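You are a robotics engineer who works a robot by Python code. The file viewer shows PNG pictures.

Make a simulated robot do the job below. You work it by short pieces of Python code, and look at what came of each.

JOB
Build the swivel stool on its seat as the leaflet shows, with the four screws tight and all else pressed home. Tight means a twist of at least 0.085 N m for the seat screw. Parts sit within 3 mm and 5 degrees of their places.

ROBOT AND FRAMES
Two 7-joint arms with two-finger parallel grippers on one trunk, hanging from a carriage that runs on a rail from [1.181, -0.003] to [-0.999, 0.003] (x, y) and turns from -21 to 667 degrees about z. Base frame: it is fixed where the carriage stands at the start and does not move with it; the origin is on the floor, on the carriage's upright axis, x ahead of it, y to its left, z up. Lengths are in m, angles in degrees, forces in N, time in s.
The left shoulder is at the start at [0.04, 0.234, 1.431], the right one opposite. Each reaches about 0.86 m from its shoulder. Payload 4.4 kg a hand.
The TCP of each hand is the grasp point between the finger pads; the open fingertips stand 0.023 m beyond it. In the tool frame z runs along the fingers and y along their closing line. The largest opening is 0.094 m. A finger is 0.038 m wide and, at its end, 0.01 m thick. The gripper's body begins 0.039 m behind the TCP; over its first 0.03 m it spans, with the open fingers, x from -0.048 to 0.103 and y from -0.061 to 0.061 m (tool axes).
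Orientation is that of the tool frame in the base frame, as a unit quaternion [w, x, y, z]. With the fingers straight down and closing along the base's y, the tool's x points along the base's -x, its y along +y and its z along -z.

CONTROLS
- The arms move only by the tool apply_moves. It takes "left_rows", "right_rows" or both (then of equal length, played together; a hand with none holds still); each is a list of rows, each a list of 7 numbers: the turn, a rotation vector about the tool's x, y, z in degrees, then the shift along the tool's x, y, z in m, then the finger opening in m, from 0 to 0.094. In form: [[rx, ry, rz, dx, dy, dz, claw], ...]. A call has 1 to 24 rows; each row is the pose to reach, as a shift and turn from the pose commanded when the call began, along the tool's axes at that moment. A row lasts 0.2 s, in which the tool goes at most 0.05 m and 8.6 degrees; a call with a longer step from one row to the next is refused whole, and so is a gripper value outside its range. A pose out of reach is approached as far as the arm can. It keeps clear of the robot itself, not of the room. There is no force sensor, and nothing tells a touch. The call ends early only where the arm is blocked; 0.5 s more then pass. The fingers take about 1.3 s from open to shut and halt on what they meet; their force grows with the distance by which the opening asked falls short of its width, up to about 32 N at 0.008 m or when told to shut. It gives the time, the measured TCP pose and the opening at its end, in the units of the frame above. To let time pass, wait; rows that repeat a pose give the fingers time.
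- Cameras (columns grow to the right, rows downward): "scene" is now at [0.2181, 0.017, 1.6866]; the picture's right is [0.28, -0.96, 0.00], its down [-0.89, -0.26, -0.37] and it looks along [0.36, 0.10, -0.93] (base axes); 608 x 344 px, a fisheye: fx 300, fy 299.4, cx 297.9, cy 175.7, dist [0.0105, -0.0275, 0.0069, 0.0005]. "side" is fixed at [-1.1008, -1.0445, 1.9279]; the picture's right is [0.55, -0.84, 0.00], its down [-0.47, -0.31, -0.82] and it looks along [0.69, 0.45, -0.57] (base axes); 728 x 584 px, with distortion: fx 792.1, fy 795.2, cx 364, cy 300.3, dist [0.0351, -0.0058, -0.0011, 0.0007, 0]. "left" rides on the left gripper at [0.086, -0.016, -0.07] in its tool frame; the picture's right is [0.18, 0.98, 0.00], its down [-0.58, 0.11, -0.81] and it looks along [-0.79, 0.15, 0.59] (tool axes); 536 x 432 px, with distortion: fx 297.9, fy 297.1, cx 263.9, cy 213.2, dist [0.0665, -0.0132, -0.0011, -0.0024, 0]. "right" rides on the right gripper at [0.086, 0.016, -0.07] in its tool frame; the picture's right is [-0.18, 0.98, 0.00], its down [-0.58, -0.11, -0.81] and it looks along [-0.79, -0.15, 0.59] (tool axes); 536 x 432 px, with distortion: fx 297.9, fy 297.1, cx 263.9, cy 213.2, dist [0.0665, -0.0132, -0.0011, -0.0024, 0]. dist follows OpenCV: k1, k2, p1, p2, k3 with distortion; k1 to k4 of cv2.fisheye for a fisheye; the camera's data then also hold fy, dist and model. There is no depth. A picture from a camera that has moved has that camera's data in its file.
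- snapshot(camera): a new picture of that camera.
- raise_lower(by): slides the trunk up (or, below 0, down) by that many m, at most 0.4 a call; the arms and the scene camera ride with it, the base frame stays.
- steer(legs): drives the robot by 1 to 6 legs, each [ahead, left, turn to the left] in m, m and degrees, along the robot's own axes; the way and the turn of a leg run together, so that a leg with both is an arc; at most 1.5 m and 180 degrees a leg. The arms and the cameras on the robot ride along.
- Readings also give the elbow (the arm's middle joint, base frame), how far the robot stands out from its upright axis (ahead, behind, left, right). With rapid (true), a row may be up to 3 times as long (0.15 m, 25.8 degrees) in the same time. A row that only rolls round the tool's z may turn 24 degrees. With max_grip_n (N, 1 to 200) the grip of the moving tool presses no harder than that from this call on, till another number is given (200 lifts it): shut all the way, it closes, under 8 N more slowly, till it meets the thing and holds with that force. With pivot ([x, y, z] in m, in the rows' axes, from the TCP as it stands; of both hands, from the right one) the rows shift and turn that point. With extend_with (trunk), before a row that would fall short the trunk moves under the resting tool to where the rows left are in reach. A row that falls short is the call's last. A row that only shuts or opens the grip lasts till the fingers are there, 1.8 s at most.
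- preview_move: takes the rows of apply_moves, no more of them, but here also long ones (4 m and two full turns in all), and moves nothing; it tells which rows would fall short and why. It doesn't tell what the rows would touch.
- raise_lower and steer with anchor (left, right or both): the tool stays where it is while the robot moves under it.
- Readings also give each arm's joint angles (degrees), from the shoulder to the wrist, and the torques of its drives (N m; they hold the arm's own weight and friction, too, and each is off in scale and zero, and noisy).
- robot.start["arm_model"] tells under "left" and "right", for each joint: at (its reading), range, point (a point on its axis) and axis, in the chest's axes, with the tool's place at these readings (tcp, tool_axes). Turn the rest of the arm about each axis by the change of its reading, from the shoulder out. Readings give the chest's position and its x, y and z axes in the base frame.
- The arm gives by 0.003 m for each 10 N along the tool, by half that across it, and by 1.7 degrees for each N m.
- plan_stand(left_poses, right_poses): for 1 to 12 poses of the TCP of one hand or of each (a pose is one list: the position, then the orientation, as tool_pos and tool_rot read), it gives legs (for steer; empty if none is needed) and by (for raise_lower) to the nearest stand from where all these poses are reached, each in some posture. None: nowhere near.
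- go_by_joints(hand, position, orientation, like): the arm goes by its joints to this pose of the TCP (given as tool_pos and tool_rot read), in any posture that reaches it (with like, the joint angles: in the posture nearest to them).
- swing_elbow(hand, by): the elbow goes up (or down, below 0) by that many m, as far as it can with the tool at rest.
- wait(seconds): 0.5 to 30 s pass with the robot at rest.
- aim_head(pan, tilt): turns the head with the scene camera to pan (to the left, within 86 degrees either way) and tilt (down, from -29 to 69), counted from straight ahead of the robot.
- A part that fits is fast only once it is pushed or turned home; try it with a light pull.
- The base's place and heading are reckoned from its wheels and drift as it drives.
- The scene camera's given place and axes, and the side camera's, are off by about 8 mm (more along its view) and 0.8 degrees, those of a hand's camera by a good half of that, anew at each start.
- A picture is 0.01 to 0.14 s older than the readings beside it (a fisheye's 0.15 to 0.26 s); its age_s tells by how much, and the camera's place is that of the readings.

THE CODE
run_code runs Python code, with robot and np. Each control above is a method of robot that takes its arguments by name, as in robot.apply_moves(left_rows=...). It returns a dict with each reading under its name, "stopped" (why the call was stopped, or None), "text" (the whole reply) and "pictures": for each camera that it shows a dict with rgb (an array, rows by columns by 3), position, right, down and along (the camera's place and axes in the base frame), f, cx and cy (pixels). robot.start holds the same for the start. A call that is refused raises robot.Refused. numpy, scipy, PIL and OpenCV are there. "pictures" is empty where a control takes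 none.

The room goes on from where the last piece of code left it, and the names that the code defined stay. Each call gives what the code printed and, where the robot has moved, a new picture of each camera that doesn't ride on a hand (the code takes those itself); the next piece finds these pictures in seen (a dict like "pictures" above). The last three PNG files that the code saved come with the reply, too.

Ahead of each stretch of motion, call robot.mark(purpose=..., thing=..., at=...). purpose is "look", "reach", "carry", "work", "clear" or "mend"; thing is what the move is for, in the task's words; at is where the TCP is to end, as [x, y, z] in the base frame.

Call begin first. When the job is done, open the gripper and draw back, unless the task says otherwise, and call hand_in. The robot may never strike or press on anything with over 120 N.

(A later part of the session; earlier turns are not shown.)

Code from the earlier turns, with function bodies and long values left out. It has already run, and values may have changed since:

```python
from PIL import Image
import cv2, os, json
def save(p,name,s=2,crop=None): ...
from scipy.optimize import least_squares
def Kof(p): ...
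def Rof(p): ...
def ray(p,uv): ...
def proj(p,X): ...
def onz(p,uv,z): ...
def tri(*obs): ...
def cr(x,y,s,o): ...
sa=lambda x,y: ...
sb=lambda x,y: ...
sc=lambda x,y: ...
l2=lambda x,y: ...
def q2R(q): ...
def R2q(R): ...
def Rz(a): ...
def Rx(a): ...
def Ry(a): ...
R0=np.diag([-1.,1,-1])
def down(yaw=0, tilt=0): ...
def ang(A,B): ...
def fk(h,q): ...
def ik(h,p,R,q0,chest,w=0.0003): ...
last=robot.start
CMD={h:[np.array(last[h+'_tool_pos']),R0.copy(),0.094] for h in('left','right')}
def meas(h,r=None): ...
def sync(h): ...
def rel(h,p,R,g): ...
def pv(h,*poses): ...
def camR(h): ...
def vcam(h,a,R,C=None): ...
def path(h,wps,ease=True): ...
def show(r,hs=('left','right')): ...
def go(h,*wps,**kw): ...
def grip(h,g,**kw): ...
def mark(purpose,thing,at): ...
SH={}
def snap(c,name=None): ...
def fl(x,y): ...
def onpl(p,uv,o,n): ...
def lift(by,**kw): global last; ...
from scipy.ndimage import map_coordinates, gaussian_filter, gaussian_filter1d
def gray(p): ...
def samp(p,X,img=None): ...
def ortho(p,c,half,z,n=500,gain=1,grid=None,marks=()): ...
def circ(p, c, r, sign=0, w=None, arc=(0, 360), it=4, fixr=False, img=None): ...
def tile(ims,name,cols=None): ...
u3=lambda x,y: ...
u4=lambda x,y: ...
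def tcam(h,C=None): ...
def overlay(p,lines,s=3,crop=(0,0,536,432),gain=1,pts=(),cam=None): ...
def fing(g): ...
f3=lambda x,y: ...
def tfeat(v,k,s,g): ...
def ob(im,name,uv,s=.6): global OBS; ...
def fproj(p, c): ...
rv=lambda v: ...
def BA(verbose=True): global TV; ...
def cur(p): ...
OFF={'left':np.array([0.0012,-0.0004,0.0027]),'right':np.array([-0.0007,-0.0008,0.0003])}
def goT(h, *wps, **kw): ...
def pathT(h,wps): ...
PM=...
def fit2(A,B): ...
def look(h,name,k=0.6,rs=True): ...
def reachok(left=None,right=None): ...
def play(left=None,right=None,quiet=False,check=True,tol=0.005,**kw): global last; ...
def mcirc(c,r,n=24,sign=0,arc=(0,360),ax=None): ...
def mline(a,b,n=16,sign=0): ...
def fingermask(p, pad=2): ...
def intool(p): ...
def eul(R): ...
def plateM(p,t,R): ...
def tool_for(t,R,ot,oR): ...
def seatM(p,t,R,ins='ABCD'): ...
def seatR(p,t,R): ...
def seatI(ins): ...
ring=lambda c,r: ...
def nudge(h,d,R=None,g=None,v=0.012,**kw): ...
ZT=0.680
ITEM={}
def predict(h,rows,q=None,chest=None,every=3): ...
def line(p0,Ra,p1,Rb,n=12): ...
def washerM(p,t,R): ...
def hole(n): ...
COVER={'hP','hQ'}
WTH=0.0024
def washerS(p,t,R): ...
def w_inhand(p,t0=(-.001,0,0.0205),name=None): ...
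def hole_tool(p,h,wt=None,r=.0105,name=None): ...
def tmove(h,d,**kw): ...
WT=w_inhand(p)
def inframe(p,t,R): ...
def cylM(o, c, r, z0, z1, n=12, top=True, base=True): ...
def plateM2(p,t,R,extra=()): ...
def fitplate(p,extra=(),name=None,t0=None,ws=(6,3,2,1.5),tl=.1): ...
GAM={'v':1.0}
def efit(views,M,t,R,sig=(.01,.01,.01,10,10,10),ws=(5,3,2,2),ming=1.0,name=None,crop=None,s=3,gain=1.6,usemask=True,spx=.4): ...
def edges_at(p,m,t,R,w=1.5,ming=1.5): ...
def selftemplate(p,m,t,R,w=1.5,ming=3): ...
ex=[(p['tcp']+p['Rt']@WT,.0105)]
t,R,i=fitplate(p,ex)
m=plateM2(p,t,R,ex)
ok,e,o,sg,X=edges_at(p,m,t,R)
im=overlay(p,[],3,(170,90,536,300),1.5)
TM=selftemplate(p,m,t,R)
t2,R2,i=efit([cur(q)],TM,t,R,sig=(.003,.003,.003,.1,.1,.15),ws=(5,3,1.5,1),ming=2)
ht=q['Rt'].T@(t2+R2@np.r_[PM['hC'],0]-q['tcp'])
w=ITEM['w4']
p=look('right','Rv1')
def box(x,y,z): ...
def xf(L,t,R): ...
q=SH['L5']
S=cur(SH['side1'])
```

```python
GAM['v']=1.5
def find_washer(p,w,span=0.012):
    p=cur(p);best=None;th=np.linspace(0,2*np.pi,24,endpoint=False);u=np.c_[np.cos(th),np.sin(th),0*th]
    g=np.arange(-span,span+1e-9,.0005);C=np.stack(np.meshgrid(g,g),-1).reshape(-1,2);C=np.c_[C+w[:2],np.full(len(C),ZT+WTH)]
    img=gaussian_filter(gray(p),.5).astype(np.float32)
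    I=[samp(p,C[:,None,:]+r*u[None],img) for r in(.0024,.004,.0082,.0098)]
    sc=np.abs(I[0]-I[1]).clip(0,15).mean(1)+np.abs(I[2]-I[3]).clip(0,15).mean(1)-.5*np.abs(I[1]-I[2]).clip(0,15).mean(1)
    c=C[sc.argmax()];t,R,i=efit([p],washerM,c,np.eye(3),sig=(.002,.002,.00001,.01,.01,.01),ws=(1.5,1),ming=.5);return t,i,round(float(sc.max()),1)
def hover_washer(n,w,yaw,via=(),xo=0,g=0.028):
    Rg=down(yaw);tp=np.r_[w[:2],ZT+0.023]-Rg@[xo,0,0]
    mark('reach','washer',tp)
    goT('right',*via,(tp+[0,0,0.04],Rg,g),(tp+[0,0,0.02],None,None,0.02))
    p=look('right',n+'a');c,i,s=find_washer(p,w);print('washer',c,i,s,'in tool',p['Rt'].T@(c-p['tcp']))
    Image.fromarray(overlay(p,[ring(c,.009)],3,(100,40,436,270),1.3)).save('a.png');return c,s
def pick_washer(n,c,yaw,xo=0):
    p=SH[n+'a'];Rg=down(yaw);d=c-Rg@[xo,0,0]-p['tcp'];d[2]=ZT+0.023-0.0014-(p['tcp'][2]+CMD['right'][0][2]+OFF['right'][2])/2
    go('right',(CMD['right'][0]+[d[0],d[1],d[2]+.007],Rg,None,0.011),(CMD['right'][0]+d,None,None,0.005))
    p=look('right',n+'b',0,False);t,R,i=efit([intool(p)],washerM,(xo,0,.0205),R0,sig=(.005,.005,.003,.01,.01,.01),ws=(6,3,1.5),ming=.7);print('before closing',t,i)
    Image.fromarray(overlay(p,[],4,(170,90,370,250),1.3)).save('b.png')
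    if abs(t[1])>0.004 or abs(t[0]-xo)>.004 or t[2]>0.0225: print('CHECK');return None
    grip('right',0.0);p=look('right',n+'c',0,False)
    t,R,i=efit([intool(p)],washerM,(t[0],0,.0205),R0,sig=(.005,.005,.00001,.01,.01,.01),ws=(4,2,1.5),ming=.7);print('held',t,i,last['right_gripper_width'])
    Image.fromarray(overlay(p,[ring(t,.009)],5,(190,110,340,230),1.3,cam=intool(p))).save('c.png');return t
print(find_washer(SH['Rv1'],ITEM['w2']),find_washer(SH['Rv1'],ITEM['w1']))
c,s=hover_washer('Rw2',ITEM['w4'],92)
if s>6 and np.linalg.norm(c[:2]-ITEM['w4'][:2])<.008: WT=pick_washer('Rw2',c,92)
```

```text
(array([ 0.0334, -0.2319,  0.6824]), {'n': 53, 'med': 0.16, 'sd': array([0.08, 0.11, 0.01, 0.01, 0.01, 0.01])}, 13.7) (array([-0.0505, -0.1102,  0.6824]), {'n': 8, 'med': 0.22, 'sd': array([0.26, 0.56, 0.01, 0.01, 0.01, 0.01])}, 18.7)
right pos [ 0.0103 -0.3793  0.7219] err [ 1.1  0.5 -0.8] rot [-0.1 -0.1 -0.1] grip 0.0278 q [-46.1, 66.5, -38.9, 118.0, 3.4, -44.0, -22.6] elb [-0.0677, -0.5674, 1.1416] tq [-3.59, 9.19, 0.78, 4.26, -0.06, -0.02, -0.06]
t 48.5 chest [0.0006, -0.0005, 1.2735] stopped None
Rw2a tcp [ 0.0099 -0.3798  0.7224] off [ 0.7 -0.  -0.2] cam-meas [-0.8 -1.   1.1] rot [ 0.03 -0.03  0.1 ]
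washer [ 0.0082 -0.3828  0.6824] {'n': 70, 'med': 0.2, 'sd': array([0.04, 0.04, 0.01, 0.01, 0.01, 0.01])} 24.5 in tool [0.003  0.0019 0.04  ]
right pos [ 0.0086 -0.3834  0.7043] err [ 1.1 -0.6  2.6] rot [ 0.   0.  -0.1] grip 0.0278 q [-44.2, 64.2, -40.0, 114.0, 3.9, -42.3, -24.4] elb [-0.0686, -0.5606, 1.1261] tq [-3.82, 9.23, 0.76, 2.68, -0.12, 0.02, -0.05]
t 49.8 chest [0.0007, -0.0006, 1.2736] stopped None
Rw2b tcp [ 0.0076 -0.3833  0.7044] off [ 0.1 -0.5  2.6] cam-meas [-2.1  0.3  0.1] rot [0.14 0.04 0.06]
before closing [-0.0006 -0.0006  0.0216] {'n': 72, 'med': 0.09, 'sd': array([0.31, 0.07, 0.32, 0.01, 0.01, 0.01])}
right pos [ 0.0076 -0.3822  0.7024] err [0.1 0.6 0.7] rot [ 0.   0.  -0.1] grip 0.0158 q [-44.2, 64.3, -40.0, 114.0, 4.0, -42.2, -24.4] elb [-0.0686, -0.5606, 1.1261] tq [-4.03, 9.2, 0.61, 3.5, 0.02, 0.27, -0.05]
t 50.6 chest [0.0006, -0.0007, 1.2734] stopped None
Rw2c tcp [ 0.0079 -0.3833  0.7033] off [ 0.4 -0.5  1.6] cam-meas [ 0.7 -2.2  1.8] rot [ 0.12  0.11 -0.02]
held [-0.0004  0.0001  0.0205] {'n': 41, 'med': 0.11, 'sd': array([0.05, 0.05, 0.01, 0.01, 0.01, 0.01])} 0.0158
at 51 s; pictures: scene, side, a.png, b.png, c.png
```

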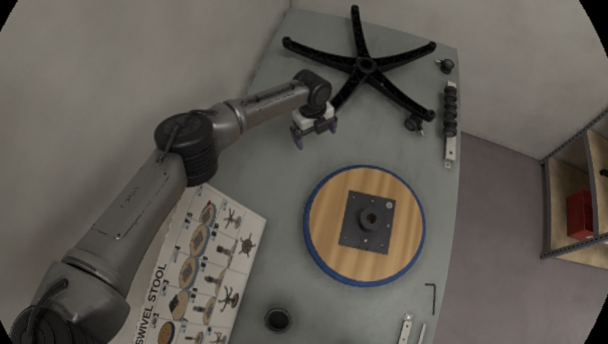

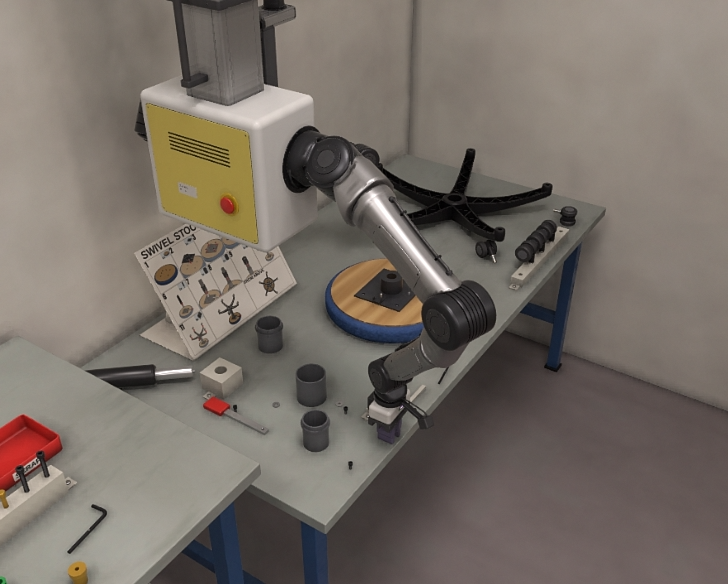

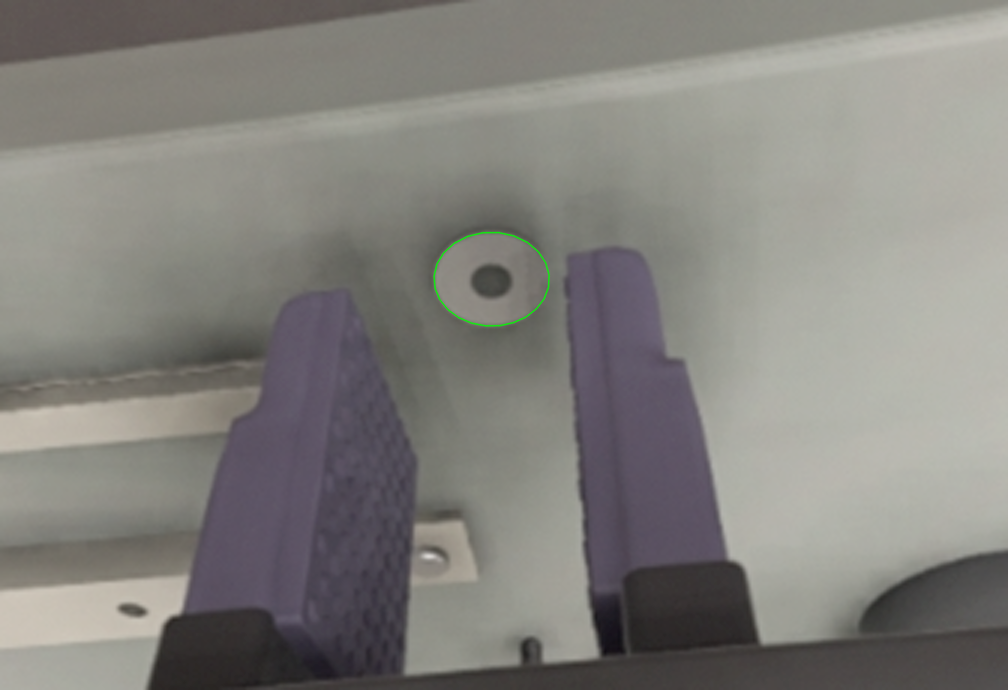

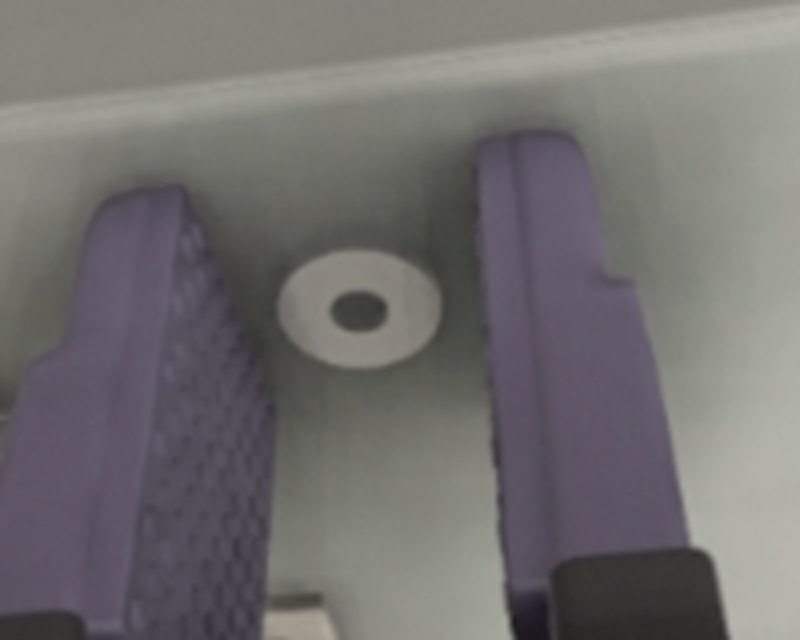

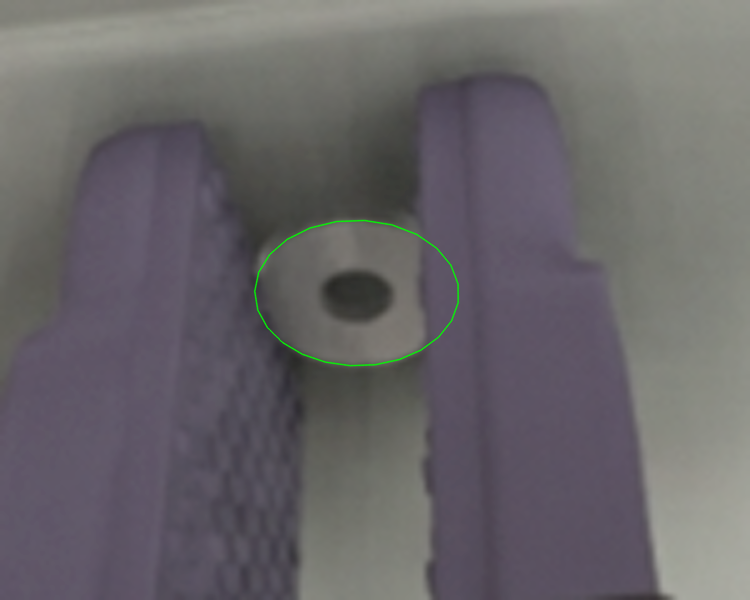

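```python
GAM['v']=2.0
def washers_extra(): return [(hole(k)+[0,0,.0015],.0105) for k in COVER if k not in('hP','hQ')]
def tool_of(p,t,R,h): return p['Rt'].T@(t+R@np.r_[PM[h],0]-p['tcp'])
def hover_hole(n,h,wt,yaw,via,up=0.017):
    global TM,TP
    Rg=down(yaw);tp=hole(h)+[0,0,0.023+up]-Rg@[wt[0],wt[1],0]
    mark('carry','washer',tp-[0,0,up])
    goT('right',*via,(tp+[0,0,0.025],Rg,None),(tp,None,None,0.015))
    p=cur(look('right',n+'e'));w2=w_inhand(p,wt);ex=[(p['tcp']+p['Rt']@wt,.0105)]+washers_extra()
    t,R,i=fitplate(p,ex,'a.png');ht=tool_of(p,t,R,h);print('washer',w2,'plate',t,eul(R),i,'hole',np.round(ht*1e3,2))
    TM=selftemplate(p,plateM2(p,t,R,ex),t,R);TP=(t,R)
    Image.fromarray(overlay(p,[ring(ht,.0037),ring(wt,.009)],8,(225,110,300,195),2,cam=intool(p))).save('b.png')
    return ht
def track(q,h):
    t2,R2,i=efit([cur(q)],TM,*TP,sig=(.003,.003,.003,.1,.1,.15),ws=(6,3,1.5,1),ming=2);ht=tool_of(q,t2,R2,h);print('  track',t2,eul(R2),i['n'],i['med'],i['sd'][:3],'hole',np.round(ht*1e3,2));return ht
def set_washer(n,h,wt,ht):
    tmove('right',(ht[0]-wt[0],ht[1]-wt[1],ht[2]-0.023-0.003),v=0.006,quiet=True)
    ht=track(look('right',n+'f',0.3,False),h)
    if np.linalg.norm(ht[:2]-wt[:2])>0.003 or not .023<ht[2]<.03: print('CHECK');return
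    tmove('right',(ht[0]-wt[0],ht[1]-wt[1],ht[2]-0.023+0.0006),v=0.004)
    q=look('right',n+'g',0,False);ht=track(q,h);print('washer',w_inhand(q,wt))
    Image.fromarray(overlay(q,[ring(ht,.0037)],8,(225,125,300,200),2,cam=intool(q))).save('c.png');return ht
a=CMD['right'][0]+OFF['right']
ht=hover_hole('Rw2','hD',WT,92,[(a+[0,0,0.035],None,None,0.02),((0.10,-0.36,0.775),None,None),((0.30,-0.28,0.80),None,None),((0.49,-0.16,0.815),None,None)])
```

```text
right pos [ 0.4967 -0.0616  0.7758] err [-1.1  2.1 -1.2] rot [ 0.   0.  -0.1] grip 0.0157 q [32.0, 10.4, -51.3, 75.5, 30.6, -89.8, -47.7] elb [0.2544, -0.2788, 0.97] tq [16.52, -2.1, 4.68, 6.38, -0.11, 0.12, -0.07]
t 54.9 chest [-0.0001, -0.0, 1.2723] stopped None
Rw2e tcp [ 0.4971 -0.0614  0.7762] off [-0.7  2.3 -0.8] cam-meas [0.8 0.3 0.9] rot [ 0.12  0.   -0.05]
washer [-0.0003  0.0002  0.0205] plate [ 0.4396 -0.1182  0.7368] [-177.78    0.02   -0.1 ] {'n': 97, 'med': 0.19, 'sd': array([0.03, 0.05, 0.06, 0.04, 0.04, 0.05])} hole [ 2.59 -0.35 39.31]
at 55 s; pictures: scene, side, a.png, b.png
```

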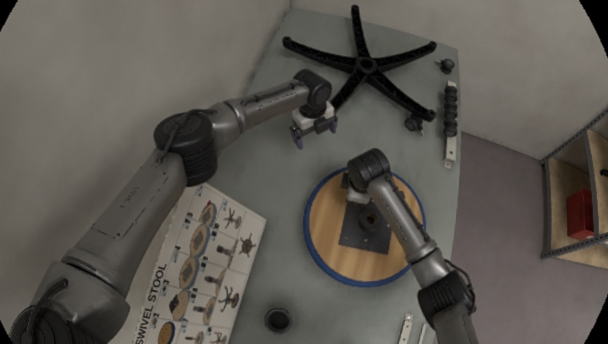

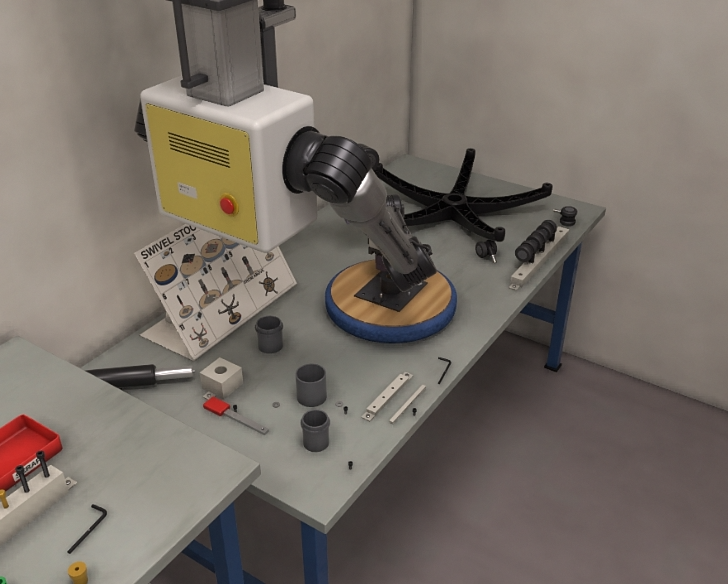

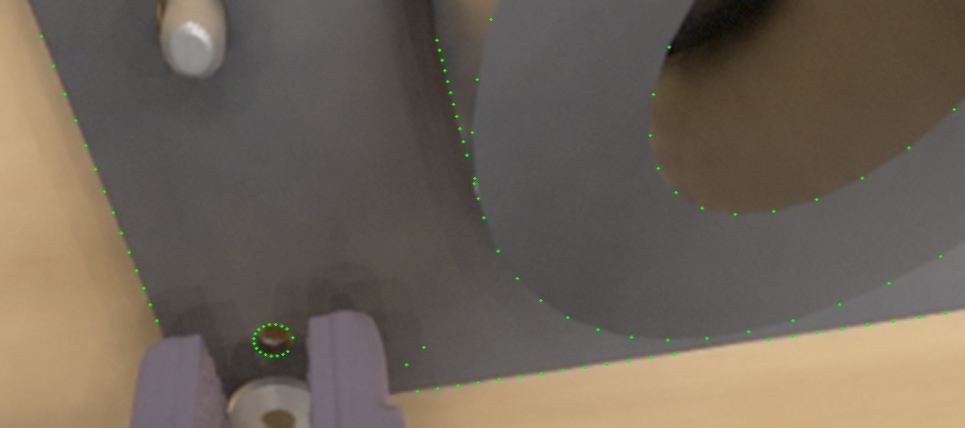

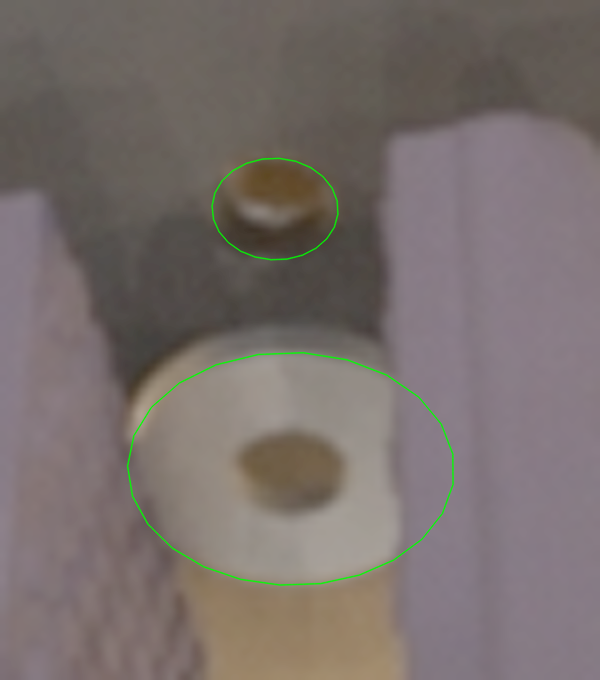

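```python
ht=set_washer('Rw2','hD',WT,ht)
```

```text
Rw2f tcp [ 0.4985 -0.0658  0.7636] off [ 0.1  0.9 -0.1] cam-meas [-0.1 -2.1  1.5] rot [ 0.06 -0.06  0.01]
  track [ 0.4406 -0.119   0.7378] [-177.84   -0.02   -0.05] 59 0.12 [0.03 0.12 0.11] hole [-0.96 -0.17 25.69]
right pos [ 0.4989 -0.065   0.7604] err [ 0.3  1.1 -0. ] rot [ 0.   0.  -0.1] grip 0.0157 q [31.6, 10.1, -51.6, 73.0, 30.3, -87.3, -48.6] elb [0.2519, -0.2759, 0.965] tq [15.56, -1.34, 4.2, 5.48, -0.12, 0.26, -0.08]
t 56.7 chest [0.0, -0.0003, 1.2724] stopped None
Rw2g tcp [ 0.4983 -0.0653  0.7608] off [-0.3  0.8  0.4] cam-meas [-1.1 -0.6  0.8] rot [0.09 0.06 0.02]
  track [ 0.4406 -0.1186  0.7369] [-177.66   -0.02   -0.05] 58 0.18 [0.03 0.12 0.11] hole [-1.07 -0.14 23.92]
washer [-0.0003  0.0001  0.0205]
at 57 s; pictures: scene, side, c.png
```

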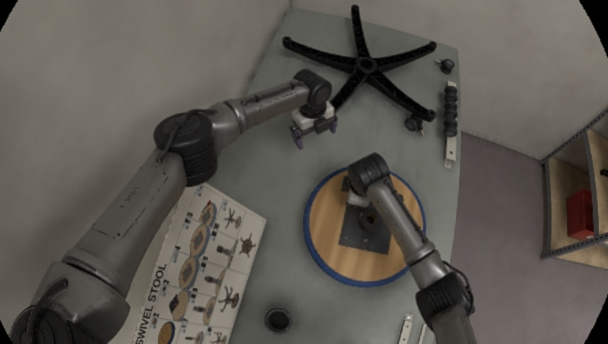

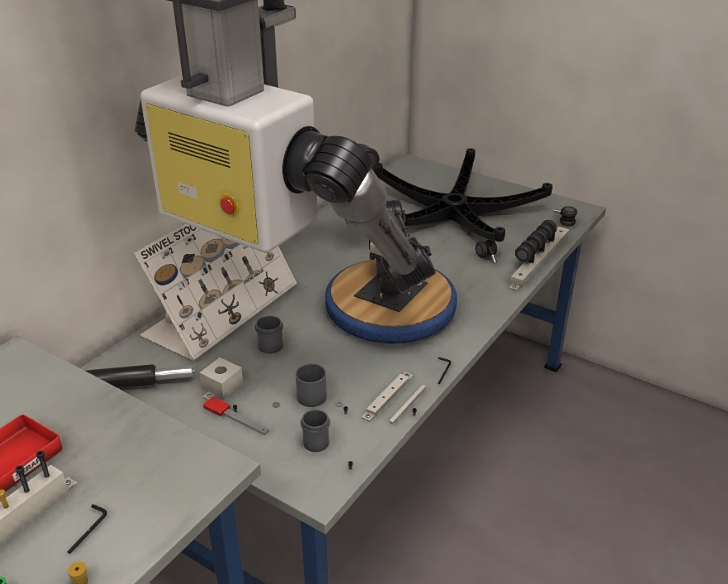

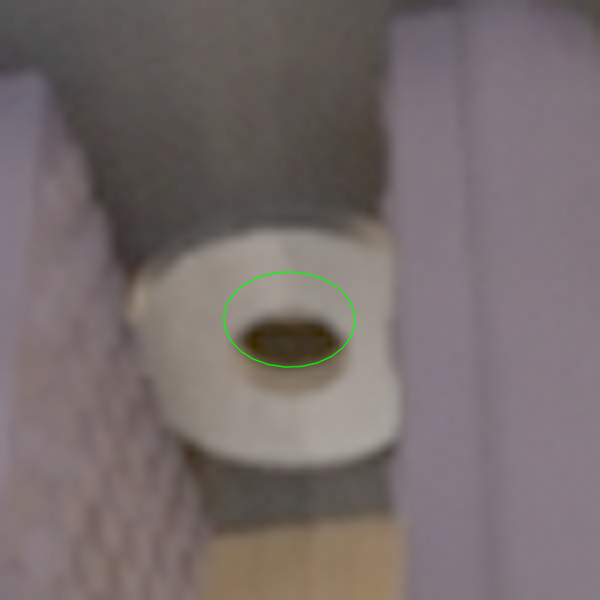

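```python
ZTIP=0.0237
def fit_cyl(views,c,r,h,parts,name=None,ws=(5,3,2,1.5)):
    # fit centre, radius and height of an upright tube by alternating edge search
    x=np.array([c[0],c[1],r,h])
    def model(p,x):
        o=p['position'];m=[]
        if 'top' in parts: m.append(mcirc((x[0],x[1],ZT+x[3]),x[2],40))
        d=o[:2]-x[:2];D=np.linalg.norm(d);a=np.degrees(np.arctan2(d[1],d[0]));b=np.degrees(np.arccos(min(x[2]/D,1)))
        for s in(1,-1):
            e=x[:2]+x[2]*np.array([np.cos(np.radians(a+s*b)),np.sin(np.radians(a+s*b))]);m.append(mline((*e,ZT+.002),(*e,ZT+.048),14))
        m.append(mcirc((x[0],x[1],ZT),x[2],24,arc=(a-b+5,a+b-5)));return np.concatenate(m)
    for w in ws:
        E=[]
        for p in views:
            m=model(p,x);ok,e,o,sg,X=edges_at(p,m,np.zeros(3),np.eye(3),w,3);uv=proj(p,X);tu=proj(p,X+1e-4*m[:,3:6])-uv;tu/=np.linalg.norm(tu,axis=1)[:,None];E.append((p,ok,e,np.c_[tu[:,1],-tu[:,0]]))
        s=least_squares(lambda y:np.concatenate([((proj(p,model(p,y)[:,:3])-e)*nn).sum(1)[ok] for p,ok,e,nn in E]+[(y-x)*30]),x,loss='cauchy',f_scale=.6,x_scale=1e-3);x=s.x
    if name:
        ims=[]
        for p,ok,e,nn in E:
            uv=proj(p,model(p,x)[:,:3]);H,W=p['rgb'].shape[:2];c=(max(int(uv[:,0].min())-10,0),max(int(uv[:,1].min())-10,0),min(int(uv[:,0].max())+10,W),min(int(uv[:,1].max())+10,H));sc=min(380/(c[2]-c[0]),380/(c[3]-c[1]))
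            im=overlay(p,[],sc,c,1.5,cam=p)
            for u in uv[ok]: cv2.circle(im,tuple(np.round(((u-c[:2]+.5)*sc-.5)).astype(int)),1,(0,255,0),-1)
            ims.append(im)
        name+=ims
    return x,round(float(np.median(np.abs(s.fun))),2)
ims=[0];S=cur(SH['side0'])
print('A',fit_cyl([cur(SH['L3']),cur(SH['L4']),S],ITEM['slvA'],.033,.075,['top'],ims))
print('B',fit_cyl([cur(SH['Rv1']),S],ITEM['slvB'],.037,.075,['top'],ims))
print('C',fit_cyl([cur(SH['Rv1']),S],ITEM['slvC'],.031,.075,['top'],ims))
tile(ims[1:],'a.png',4)
```

```text
A (array([0.119 , 0.0445, 0.032 , 0.0719]), 0.2)
B (array([ 0.0193, -0.161 ,  0.0349,  0.0746]), 0.21)
C (array([-0.0975, -0.2596,  0.0285,  0.0722]), 0.11)
at 57 s; pictures: a.png
```

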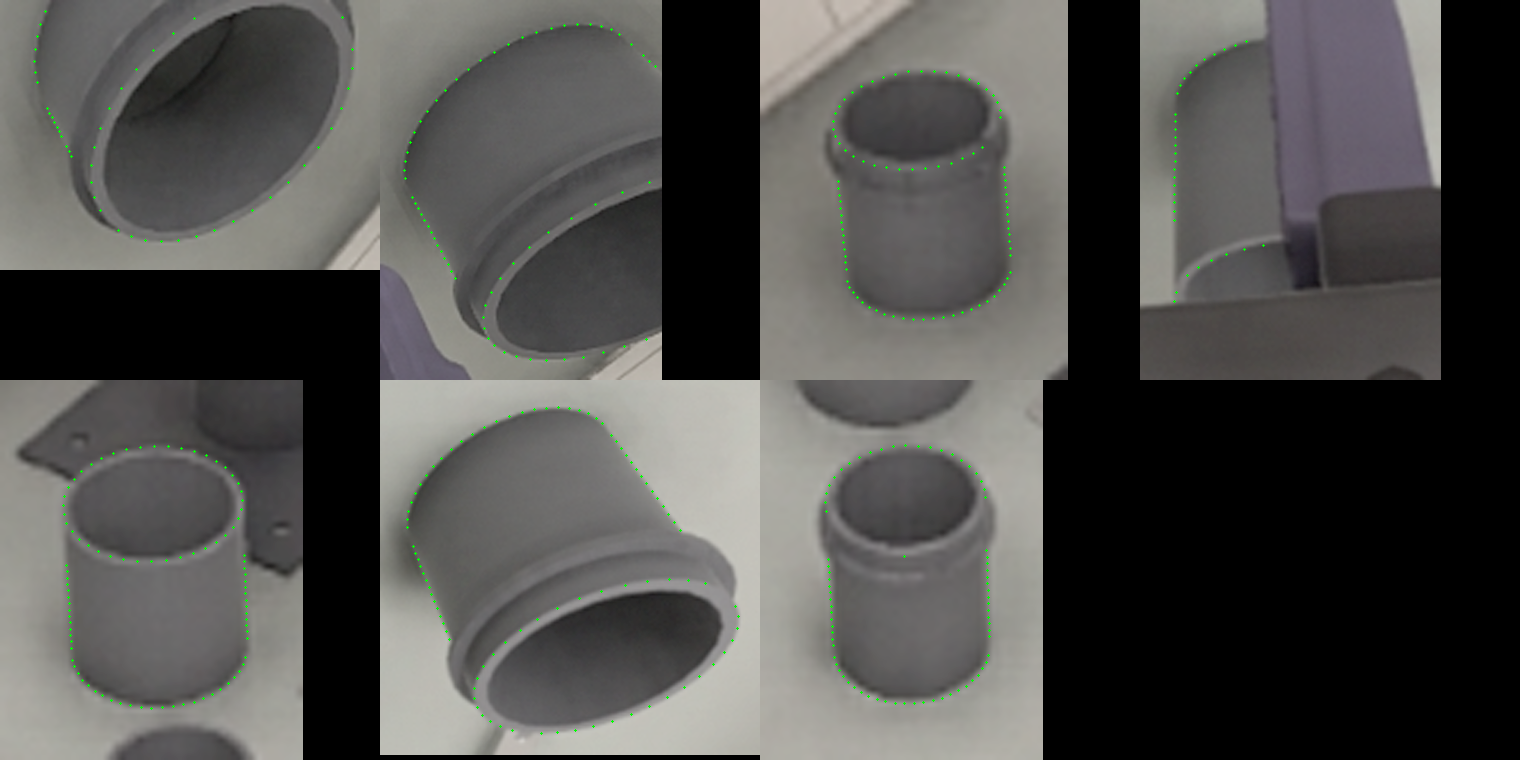

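```python
COVER.add('hD')
def release_washer(n,h):
    COVER.add(h);mark('clear','washer',CMD['right'][0]+[0,0,0.025])
    grip('right',0.028,quiet=True);nudge('right',(0,0,0.024),v=0.016,quiet=True)
    p=cur(look('right',n+'h',.3));t,R,i=fitplate(p,washers_extra());H=t+R@np.r_[PM[h],0]
    c,_,i=efit([p],washerM,H+[0,0,WTH],np.eye(3),sig=(.002,.002,.00001,.01,.01,.01),ws=(3,1.5,1));print('washer off hole',np.round((c-H)*1e3,2),i['med'],'plate',t)
    return overlay(p,[ring(H+[0,0,WTH],.009)],3,(130,60,400,220),1.3)
im=release_washer('Rw2','hD');Image.fromarray(im).save('b.png')
w=np.array([-0.0505,-0.1102,0.6824])
via=[((0.47,-0.075,0.82),down(85),None),((0.22,-0.11,0.82),down(25),None),((-0.02,-0.11,0.80),down(-30),None)]
rows=pathT('right',via+[(w+[-.004,.003,.06],down(-36),None),(w+[-.004,.003,.02],None,None)]);_=predict('right',rows,every=4);print(reachok(None,rows))
```

```text
Rw2h tcp [ 0.4979 -0.0651  0.7847] off [-0.7  1.   0.3] cam-meas [-1.  -1.   0.8] rot [-0.03 -0.07  0.09]
washer off hole [-0.25  0.29  2.4 ] 0.1 plate [ 0.4402 -0.1196  0.7381]
3 [  18.   16.  -45.  103.   25. -104.  -20.] elb [ 0.18 -0.32  0.93] short 0.0
7 [  -3.   17.  -40.  122.   12. -108.    8.] elb [ 0.05 -0.33  0.91] short 0.0
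11 [ -27.   17.  -39.  133.   -5. -102.   34.] elb [-0.11 -0.32  0.94] short 0.0
15 [-53.  15. -38. 134. -22. -83.  62.] elb [-0.24 -0.32  1.03] short 0.0
19 [-56.  13. -34. 114. -24. -62.  77.] elb [-0.25 -0.3   1.04] short 0.0
(True, 'every row is in reach')
at 59 s; pictures: scene, side, b.png
```

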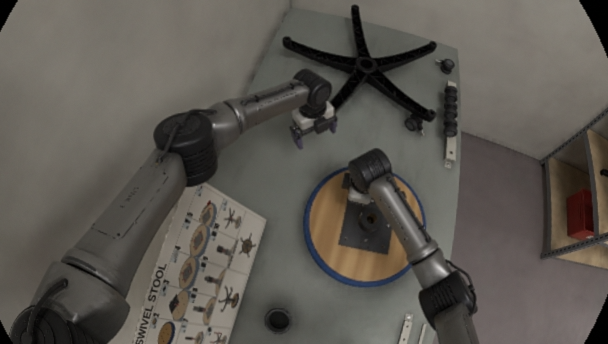

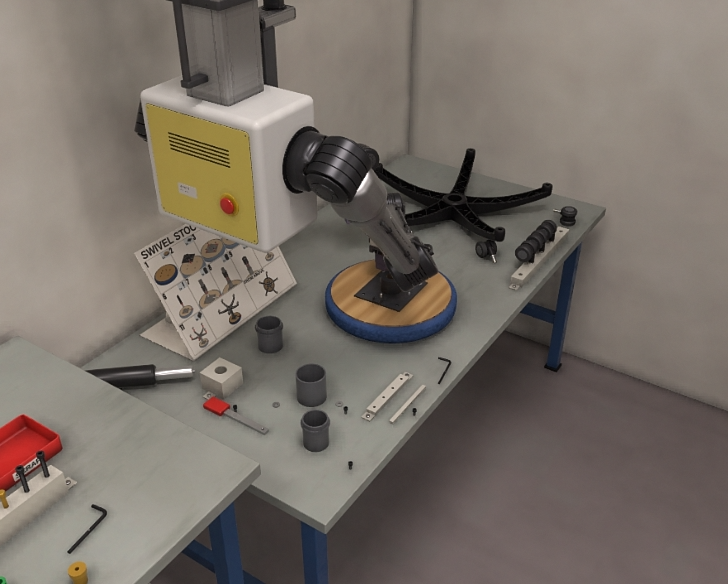

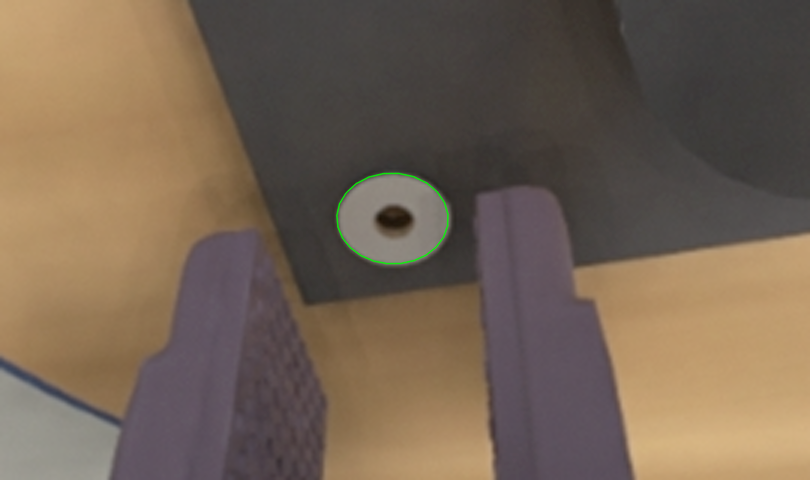

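```python
def pick_washer(n,c,yaw,xo=0,yo=0):
    p=SH[n+'a'];Rg=down(yaw);d=c-Rg@[xo,yo,0]-p['tcp'];d[2]=ZT+0.0232-0.0014-(p['tcp'][2]+CMD['right'][0][2]+OFF['right'][2])/2
    go('right',(CMD['right'][0]+[d[0],d[1],d[2]+.012],Rg,None,0.008),(CMD['right'][0]+d,None,None,0.005))
    p=look('right',n+'b',0,False);t,R,i=efit([intool(p)],washerM,(xo,yo,.0213),R0,sig=(.005,.005,.003,.01,.01,.01),ws=(6,3,1.5),ming=.7);print('before closing',t,i)
    Image.fromarray(overlay(p,[],4,(170,90,370,250),1.3)).save('b.png')
    if abs(t[1])>0.0045 or abs(t[0]-xo)>.004 or t[2]>0.0228: print('CHECK');return None
    grip('right',0.0);p=look('right',n+'c',0,False)
    t,R,i=efit([intool(p)],washerM,(t[0],0,.0213),R0,sig=(.005,.005,.00001,.01,.01,.01),ws=(4,2,1.5),ming=.7);print('held',t,i,last['right_gripper_width'])
    Image.fromarray(overlay(p,[ring(t,.009)],5,(190,110,340,230),1.3,cam=intool(p))).save('c.png');return t
c,s=hover_washer('Rw3',w,-36,via,xo=-0.005)
if s>6 and np.linalg.norm(c[:2]-w[:2])<.008: WT=pick_washer('Rw3',c,-36,-0.005)
```

```text
right pos [-0.0572 -0.1072  0.7222] err [-2.9  1.1 -1. ] rot [ 0.2 -0.1  0.3] grip 0.0276 q [-53.9, 18.2, -40.1, 117.7, -24.3, -66.8, 84.0] elb [-0.2368, -0.3314, 1.0402] tq [-10.77, 0.36, -2.8, 5.77, -0.02, 0.0, -0.09]
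t 63.3 chest [0.0, -0.0, 1.2718] stopped None
Rw3a tcp [-0.0566 -0.1076  0.7235] off [-2.3  0.7  0.3] cam-meas [ 1.3 -0.7  2.6] rot [ 0.09 -0.11  0.32]
washer [-0.0512 -0.1084  0.6824] {'n': 65, 'med': 0.17, 'sd': array([0.04, 0.04, 0.01, 0.01, 0.01, 0.01])} 24.7 in tool [-0.0048  0.0023  0.0411]
right pos [-0.054  -0.1064  0.7032] err [-1.  -0.2  1.6] rot [ 0.   0.5 -0.3] grip 0.0276 q [-52.1, 17.0, -39.4, 113.9, -23.2, -65.2, 84.2] elb [-0.2336, -0.3256, 1.0305] tq [-10.52, -0.25, -2.45, 3.71, 0.0, 0.05, 0.0]
t 64.6 chest [0.0001, -0.0001, 1.2719] stopped None
Rw3b tcp [-0.0541 -0.1068  0.7037] off [-1.1 -0.6  2.1] cam-meas [-0.1 -0.7  1. ] rot [ 0.09  0.34 -0.33]
before closing [-0.0045 -0.      0.0221] {'n': 68, 'med': 0.19, 'sd': array([0.36, 0.08, 0.37, 0.01, 0.01, 0.01])}
right pos [-0.0547 -0.1076  0.7033] err [-1.7 -1.4  1.7] rot [-0.   0.3 -0.3] grip 0.0158 q [-52.2, 17.1, -39.4, 113.8, -23.5, -64.8, 84.4] elb [-0.2319, -0.3236, 1.029] tq [-9.82, -0.37, -2.19, 4.62, -0.04, 0.12, -0.02]
t 65.4 chest [-0.0001, -0.0002, 1.2718] stopped None
Rw3c tcp [-0.0545 -0.1071  0.7039] off [-1.6 -0.9  2.3] cam-meas [0.3 1.1 1.1] rot [ 0.01  0.15 -0.33]
held [-0.0043  0.      0.0213] {'n': 40, 'med': 0.18, 'sd': array([0.05, 0.06, 0.01, 0.01, 0.01, 0.01])} 0.0158
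at 65 s; pictures: scene, side, a.png, b.png, c.png
```

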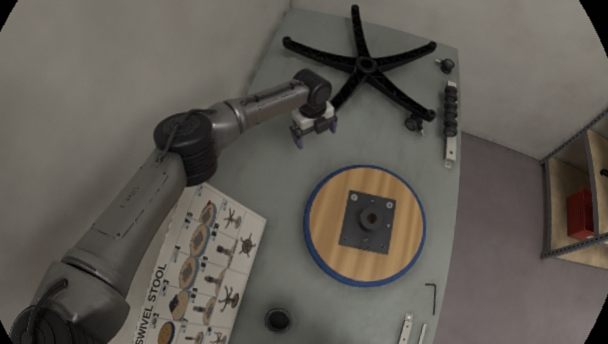

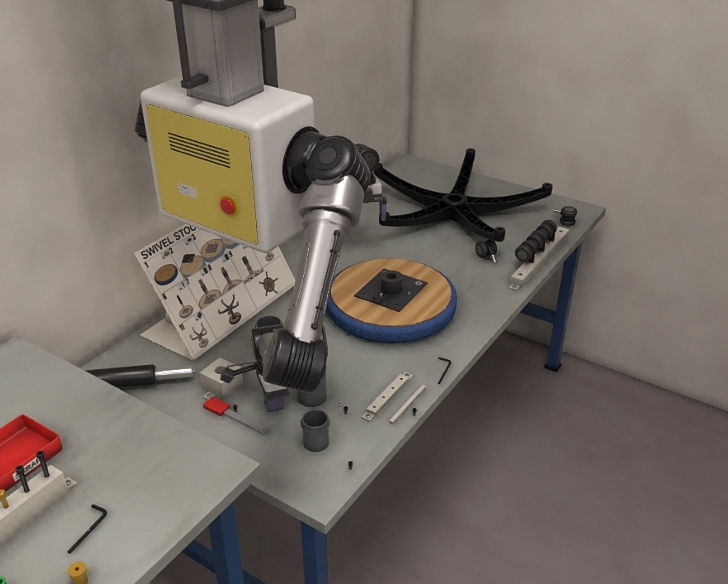

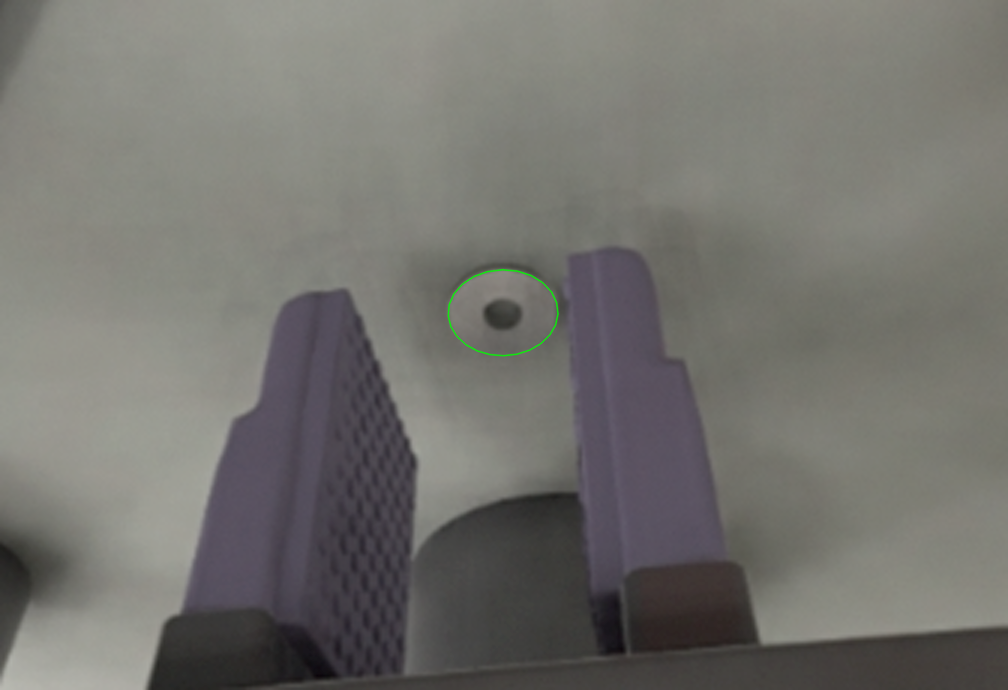

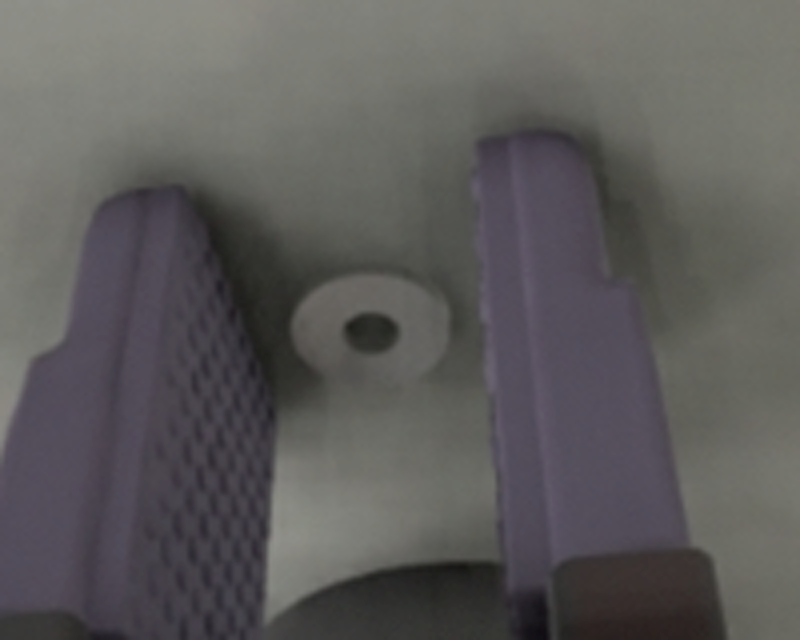

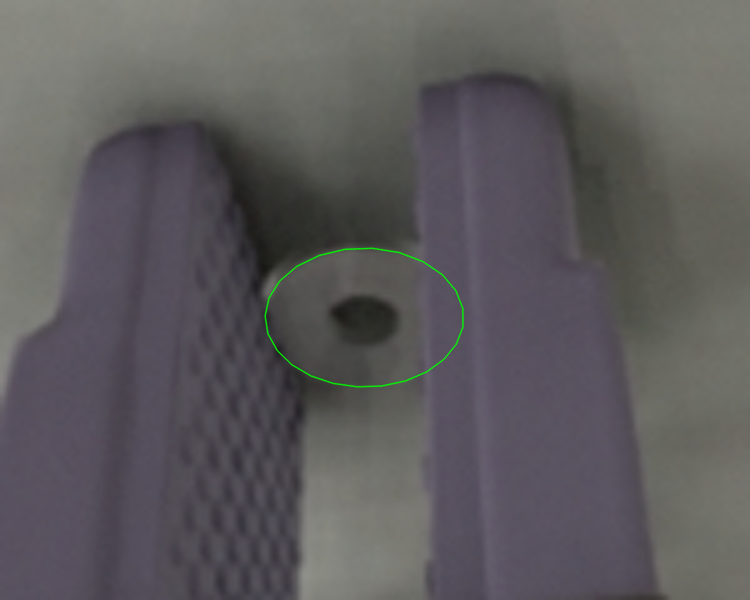

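```python
def set_washer(n,h,wt,ht):
    tmove('right',(ht[0]-wt[0],ht[1]-wt[1],ht[2]-ZTIP-0.0028),v=0.006,quiet=True)
    ht=track(look('right',n+'f',0.3,False),h)
    if np.linalg.norm(ht[:2]-wt[:2])>0.003 or not .023<ht[2]<.03: print('CHECK');return
    tmove('right',(ht[0]-wt[0],ht[1]-wt[1],ht[2]-ZTIP+0.001),v=0.004)
    q=look('right',n+'g',0,False);ht=track(q,h);print('washer',w_inhand(q,wt))
    Image.fromarray(overlay(q,[ring(ht,.0037)],8,(225,125,300,200),2,cam=intool(q))).save('c.png');return ht
a=CMD['right'][0]+OFF['right']
mark('carry','washer',hole('hA')+[0,0,.023])
goT('right',(a+[-0.002,0.002,0.03],None,None,0.02),(a+[0,0,0.085],None,None),quiet=True)
p=look('right','Rv2',.3);save(p,'c.png',3,(0,0,536,290))
ht=hover_hole('Rw3','hA',WT,-15,[((0.05,-0.10,0.805),None,None),((0.30,-0.07,0.81),None,None)])
```

```text
Rv2 tcp [-0.0535 -0.106   0.7867] off [-0.6  0.1  0.2] cam-meas [-0.3 -0.1  1.2] rot [ 0.05  0.39 -0.23]
right pos [ 0.3758 -0.0683  0.7793] err [ 0.5 -0.4  2.4] rot [-0.1 -0.2 -0.1] grip 0.0158 q [6.1, 4.9, -33.6, 99.9, 7.4, -102.1, 49.8] elb [0.1039, -0.2505, 0.9047] tq [9.15, -2.75, 1.55, 7.25, -0.14, 0.13, 0.01]
t 70.2 chest [0.0001, -0.0001, 1.2723] stopped None
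Rw3e tcp [ 0.3755 -0.0684  0.7788] off [ 0.2 -0.5  1.9] cam-meas [-0.5 -0.2 -1. ] rot [-0.21 -0.2   0.02]
washer [-0.0043  0.0001  0.0213] plate [ 0.4401 -0.1196  0.7376] [-177.71    0.08   -0.12] {'n': 142, 'med': 0.11, 'sd': array([0.07, 0.07, 0.13, 0.06, 0.08, 0.04])} hole [-2.73 -0.84 41.17]
at 70 s; pictures: scene, side, c.png, a.png, b.png
```

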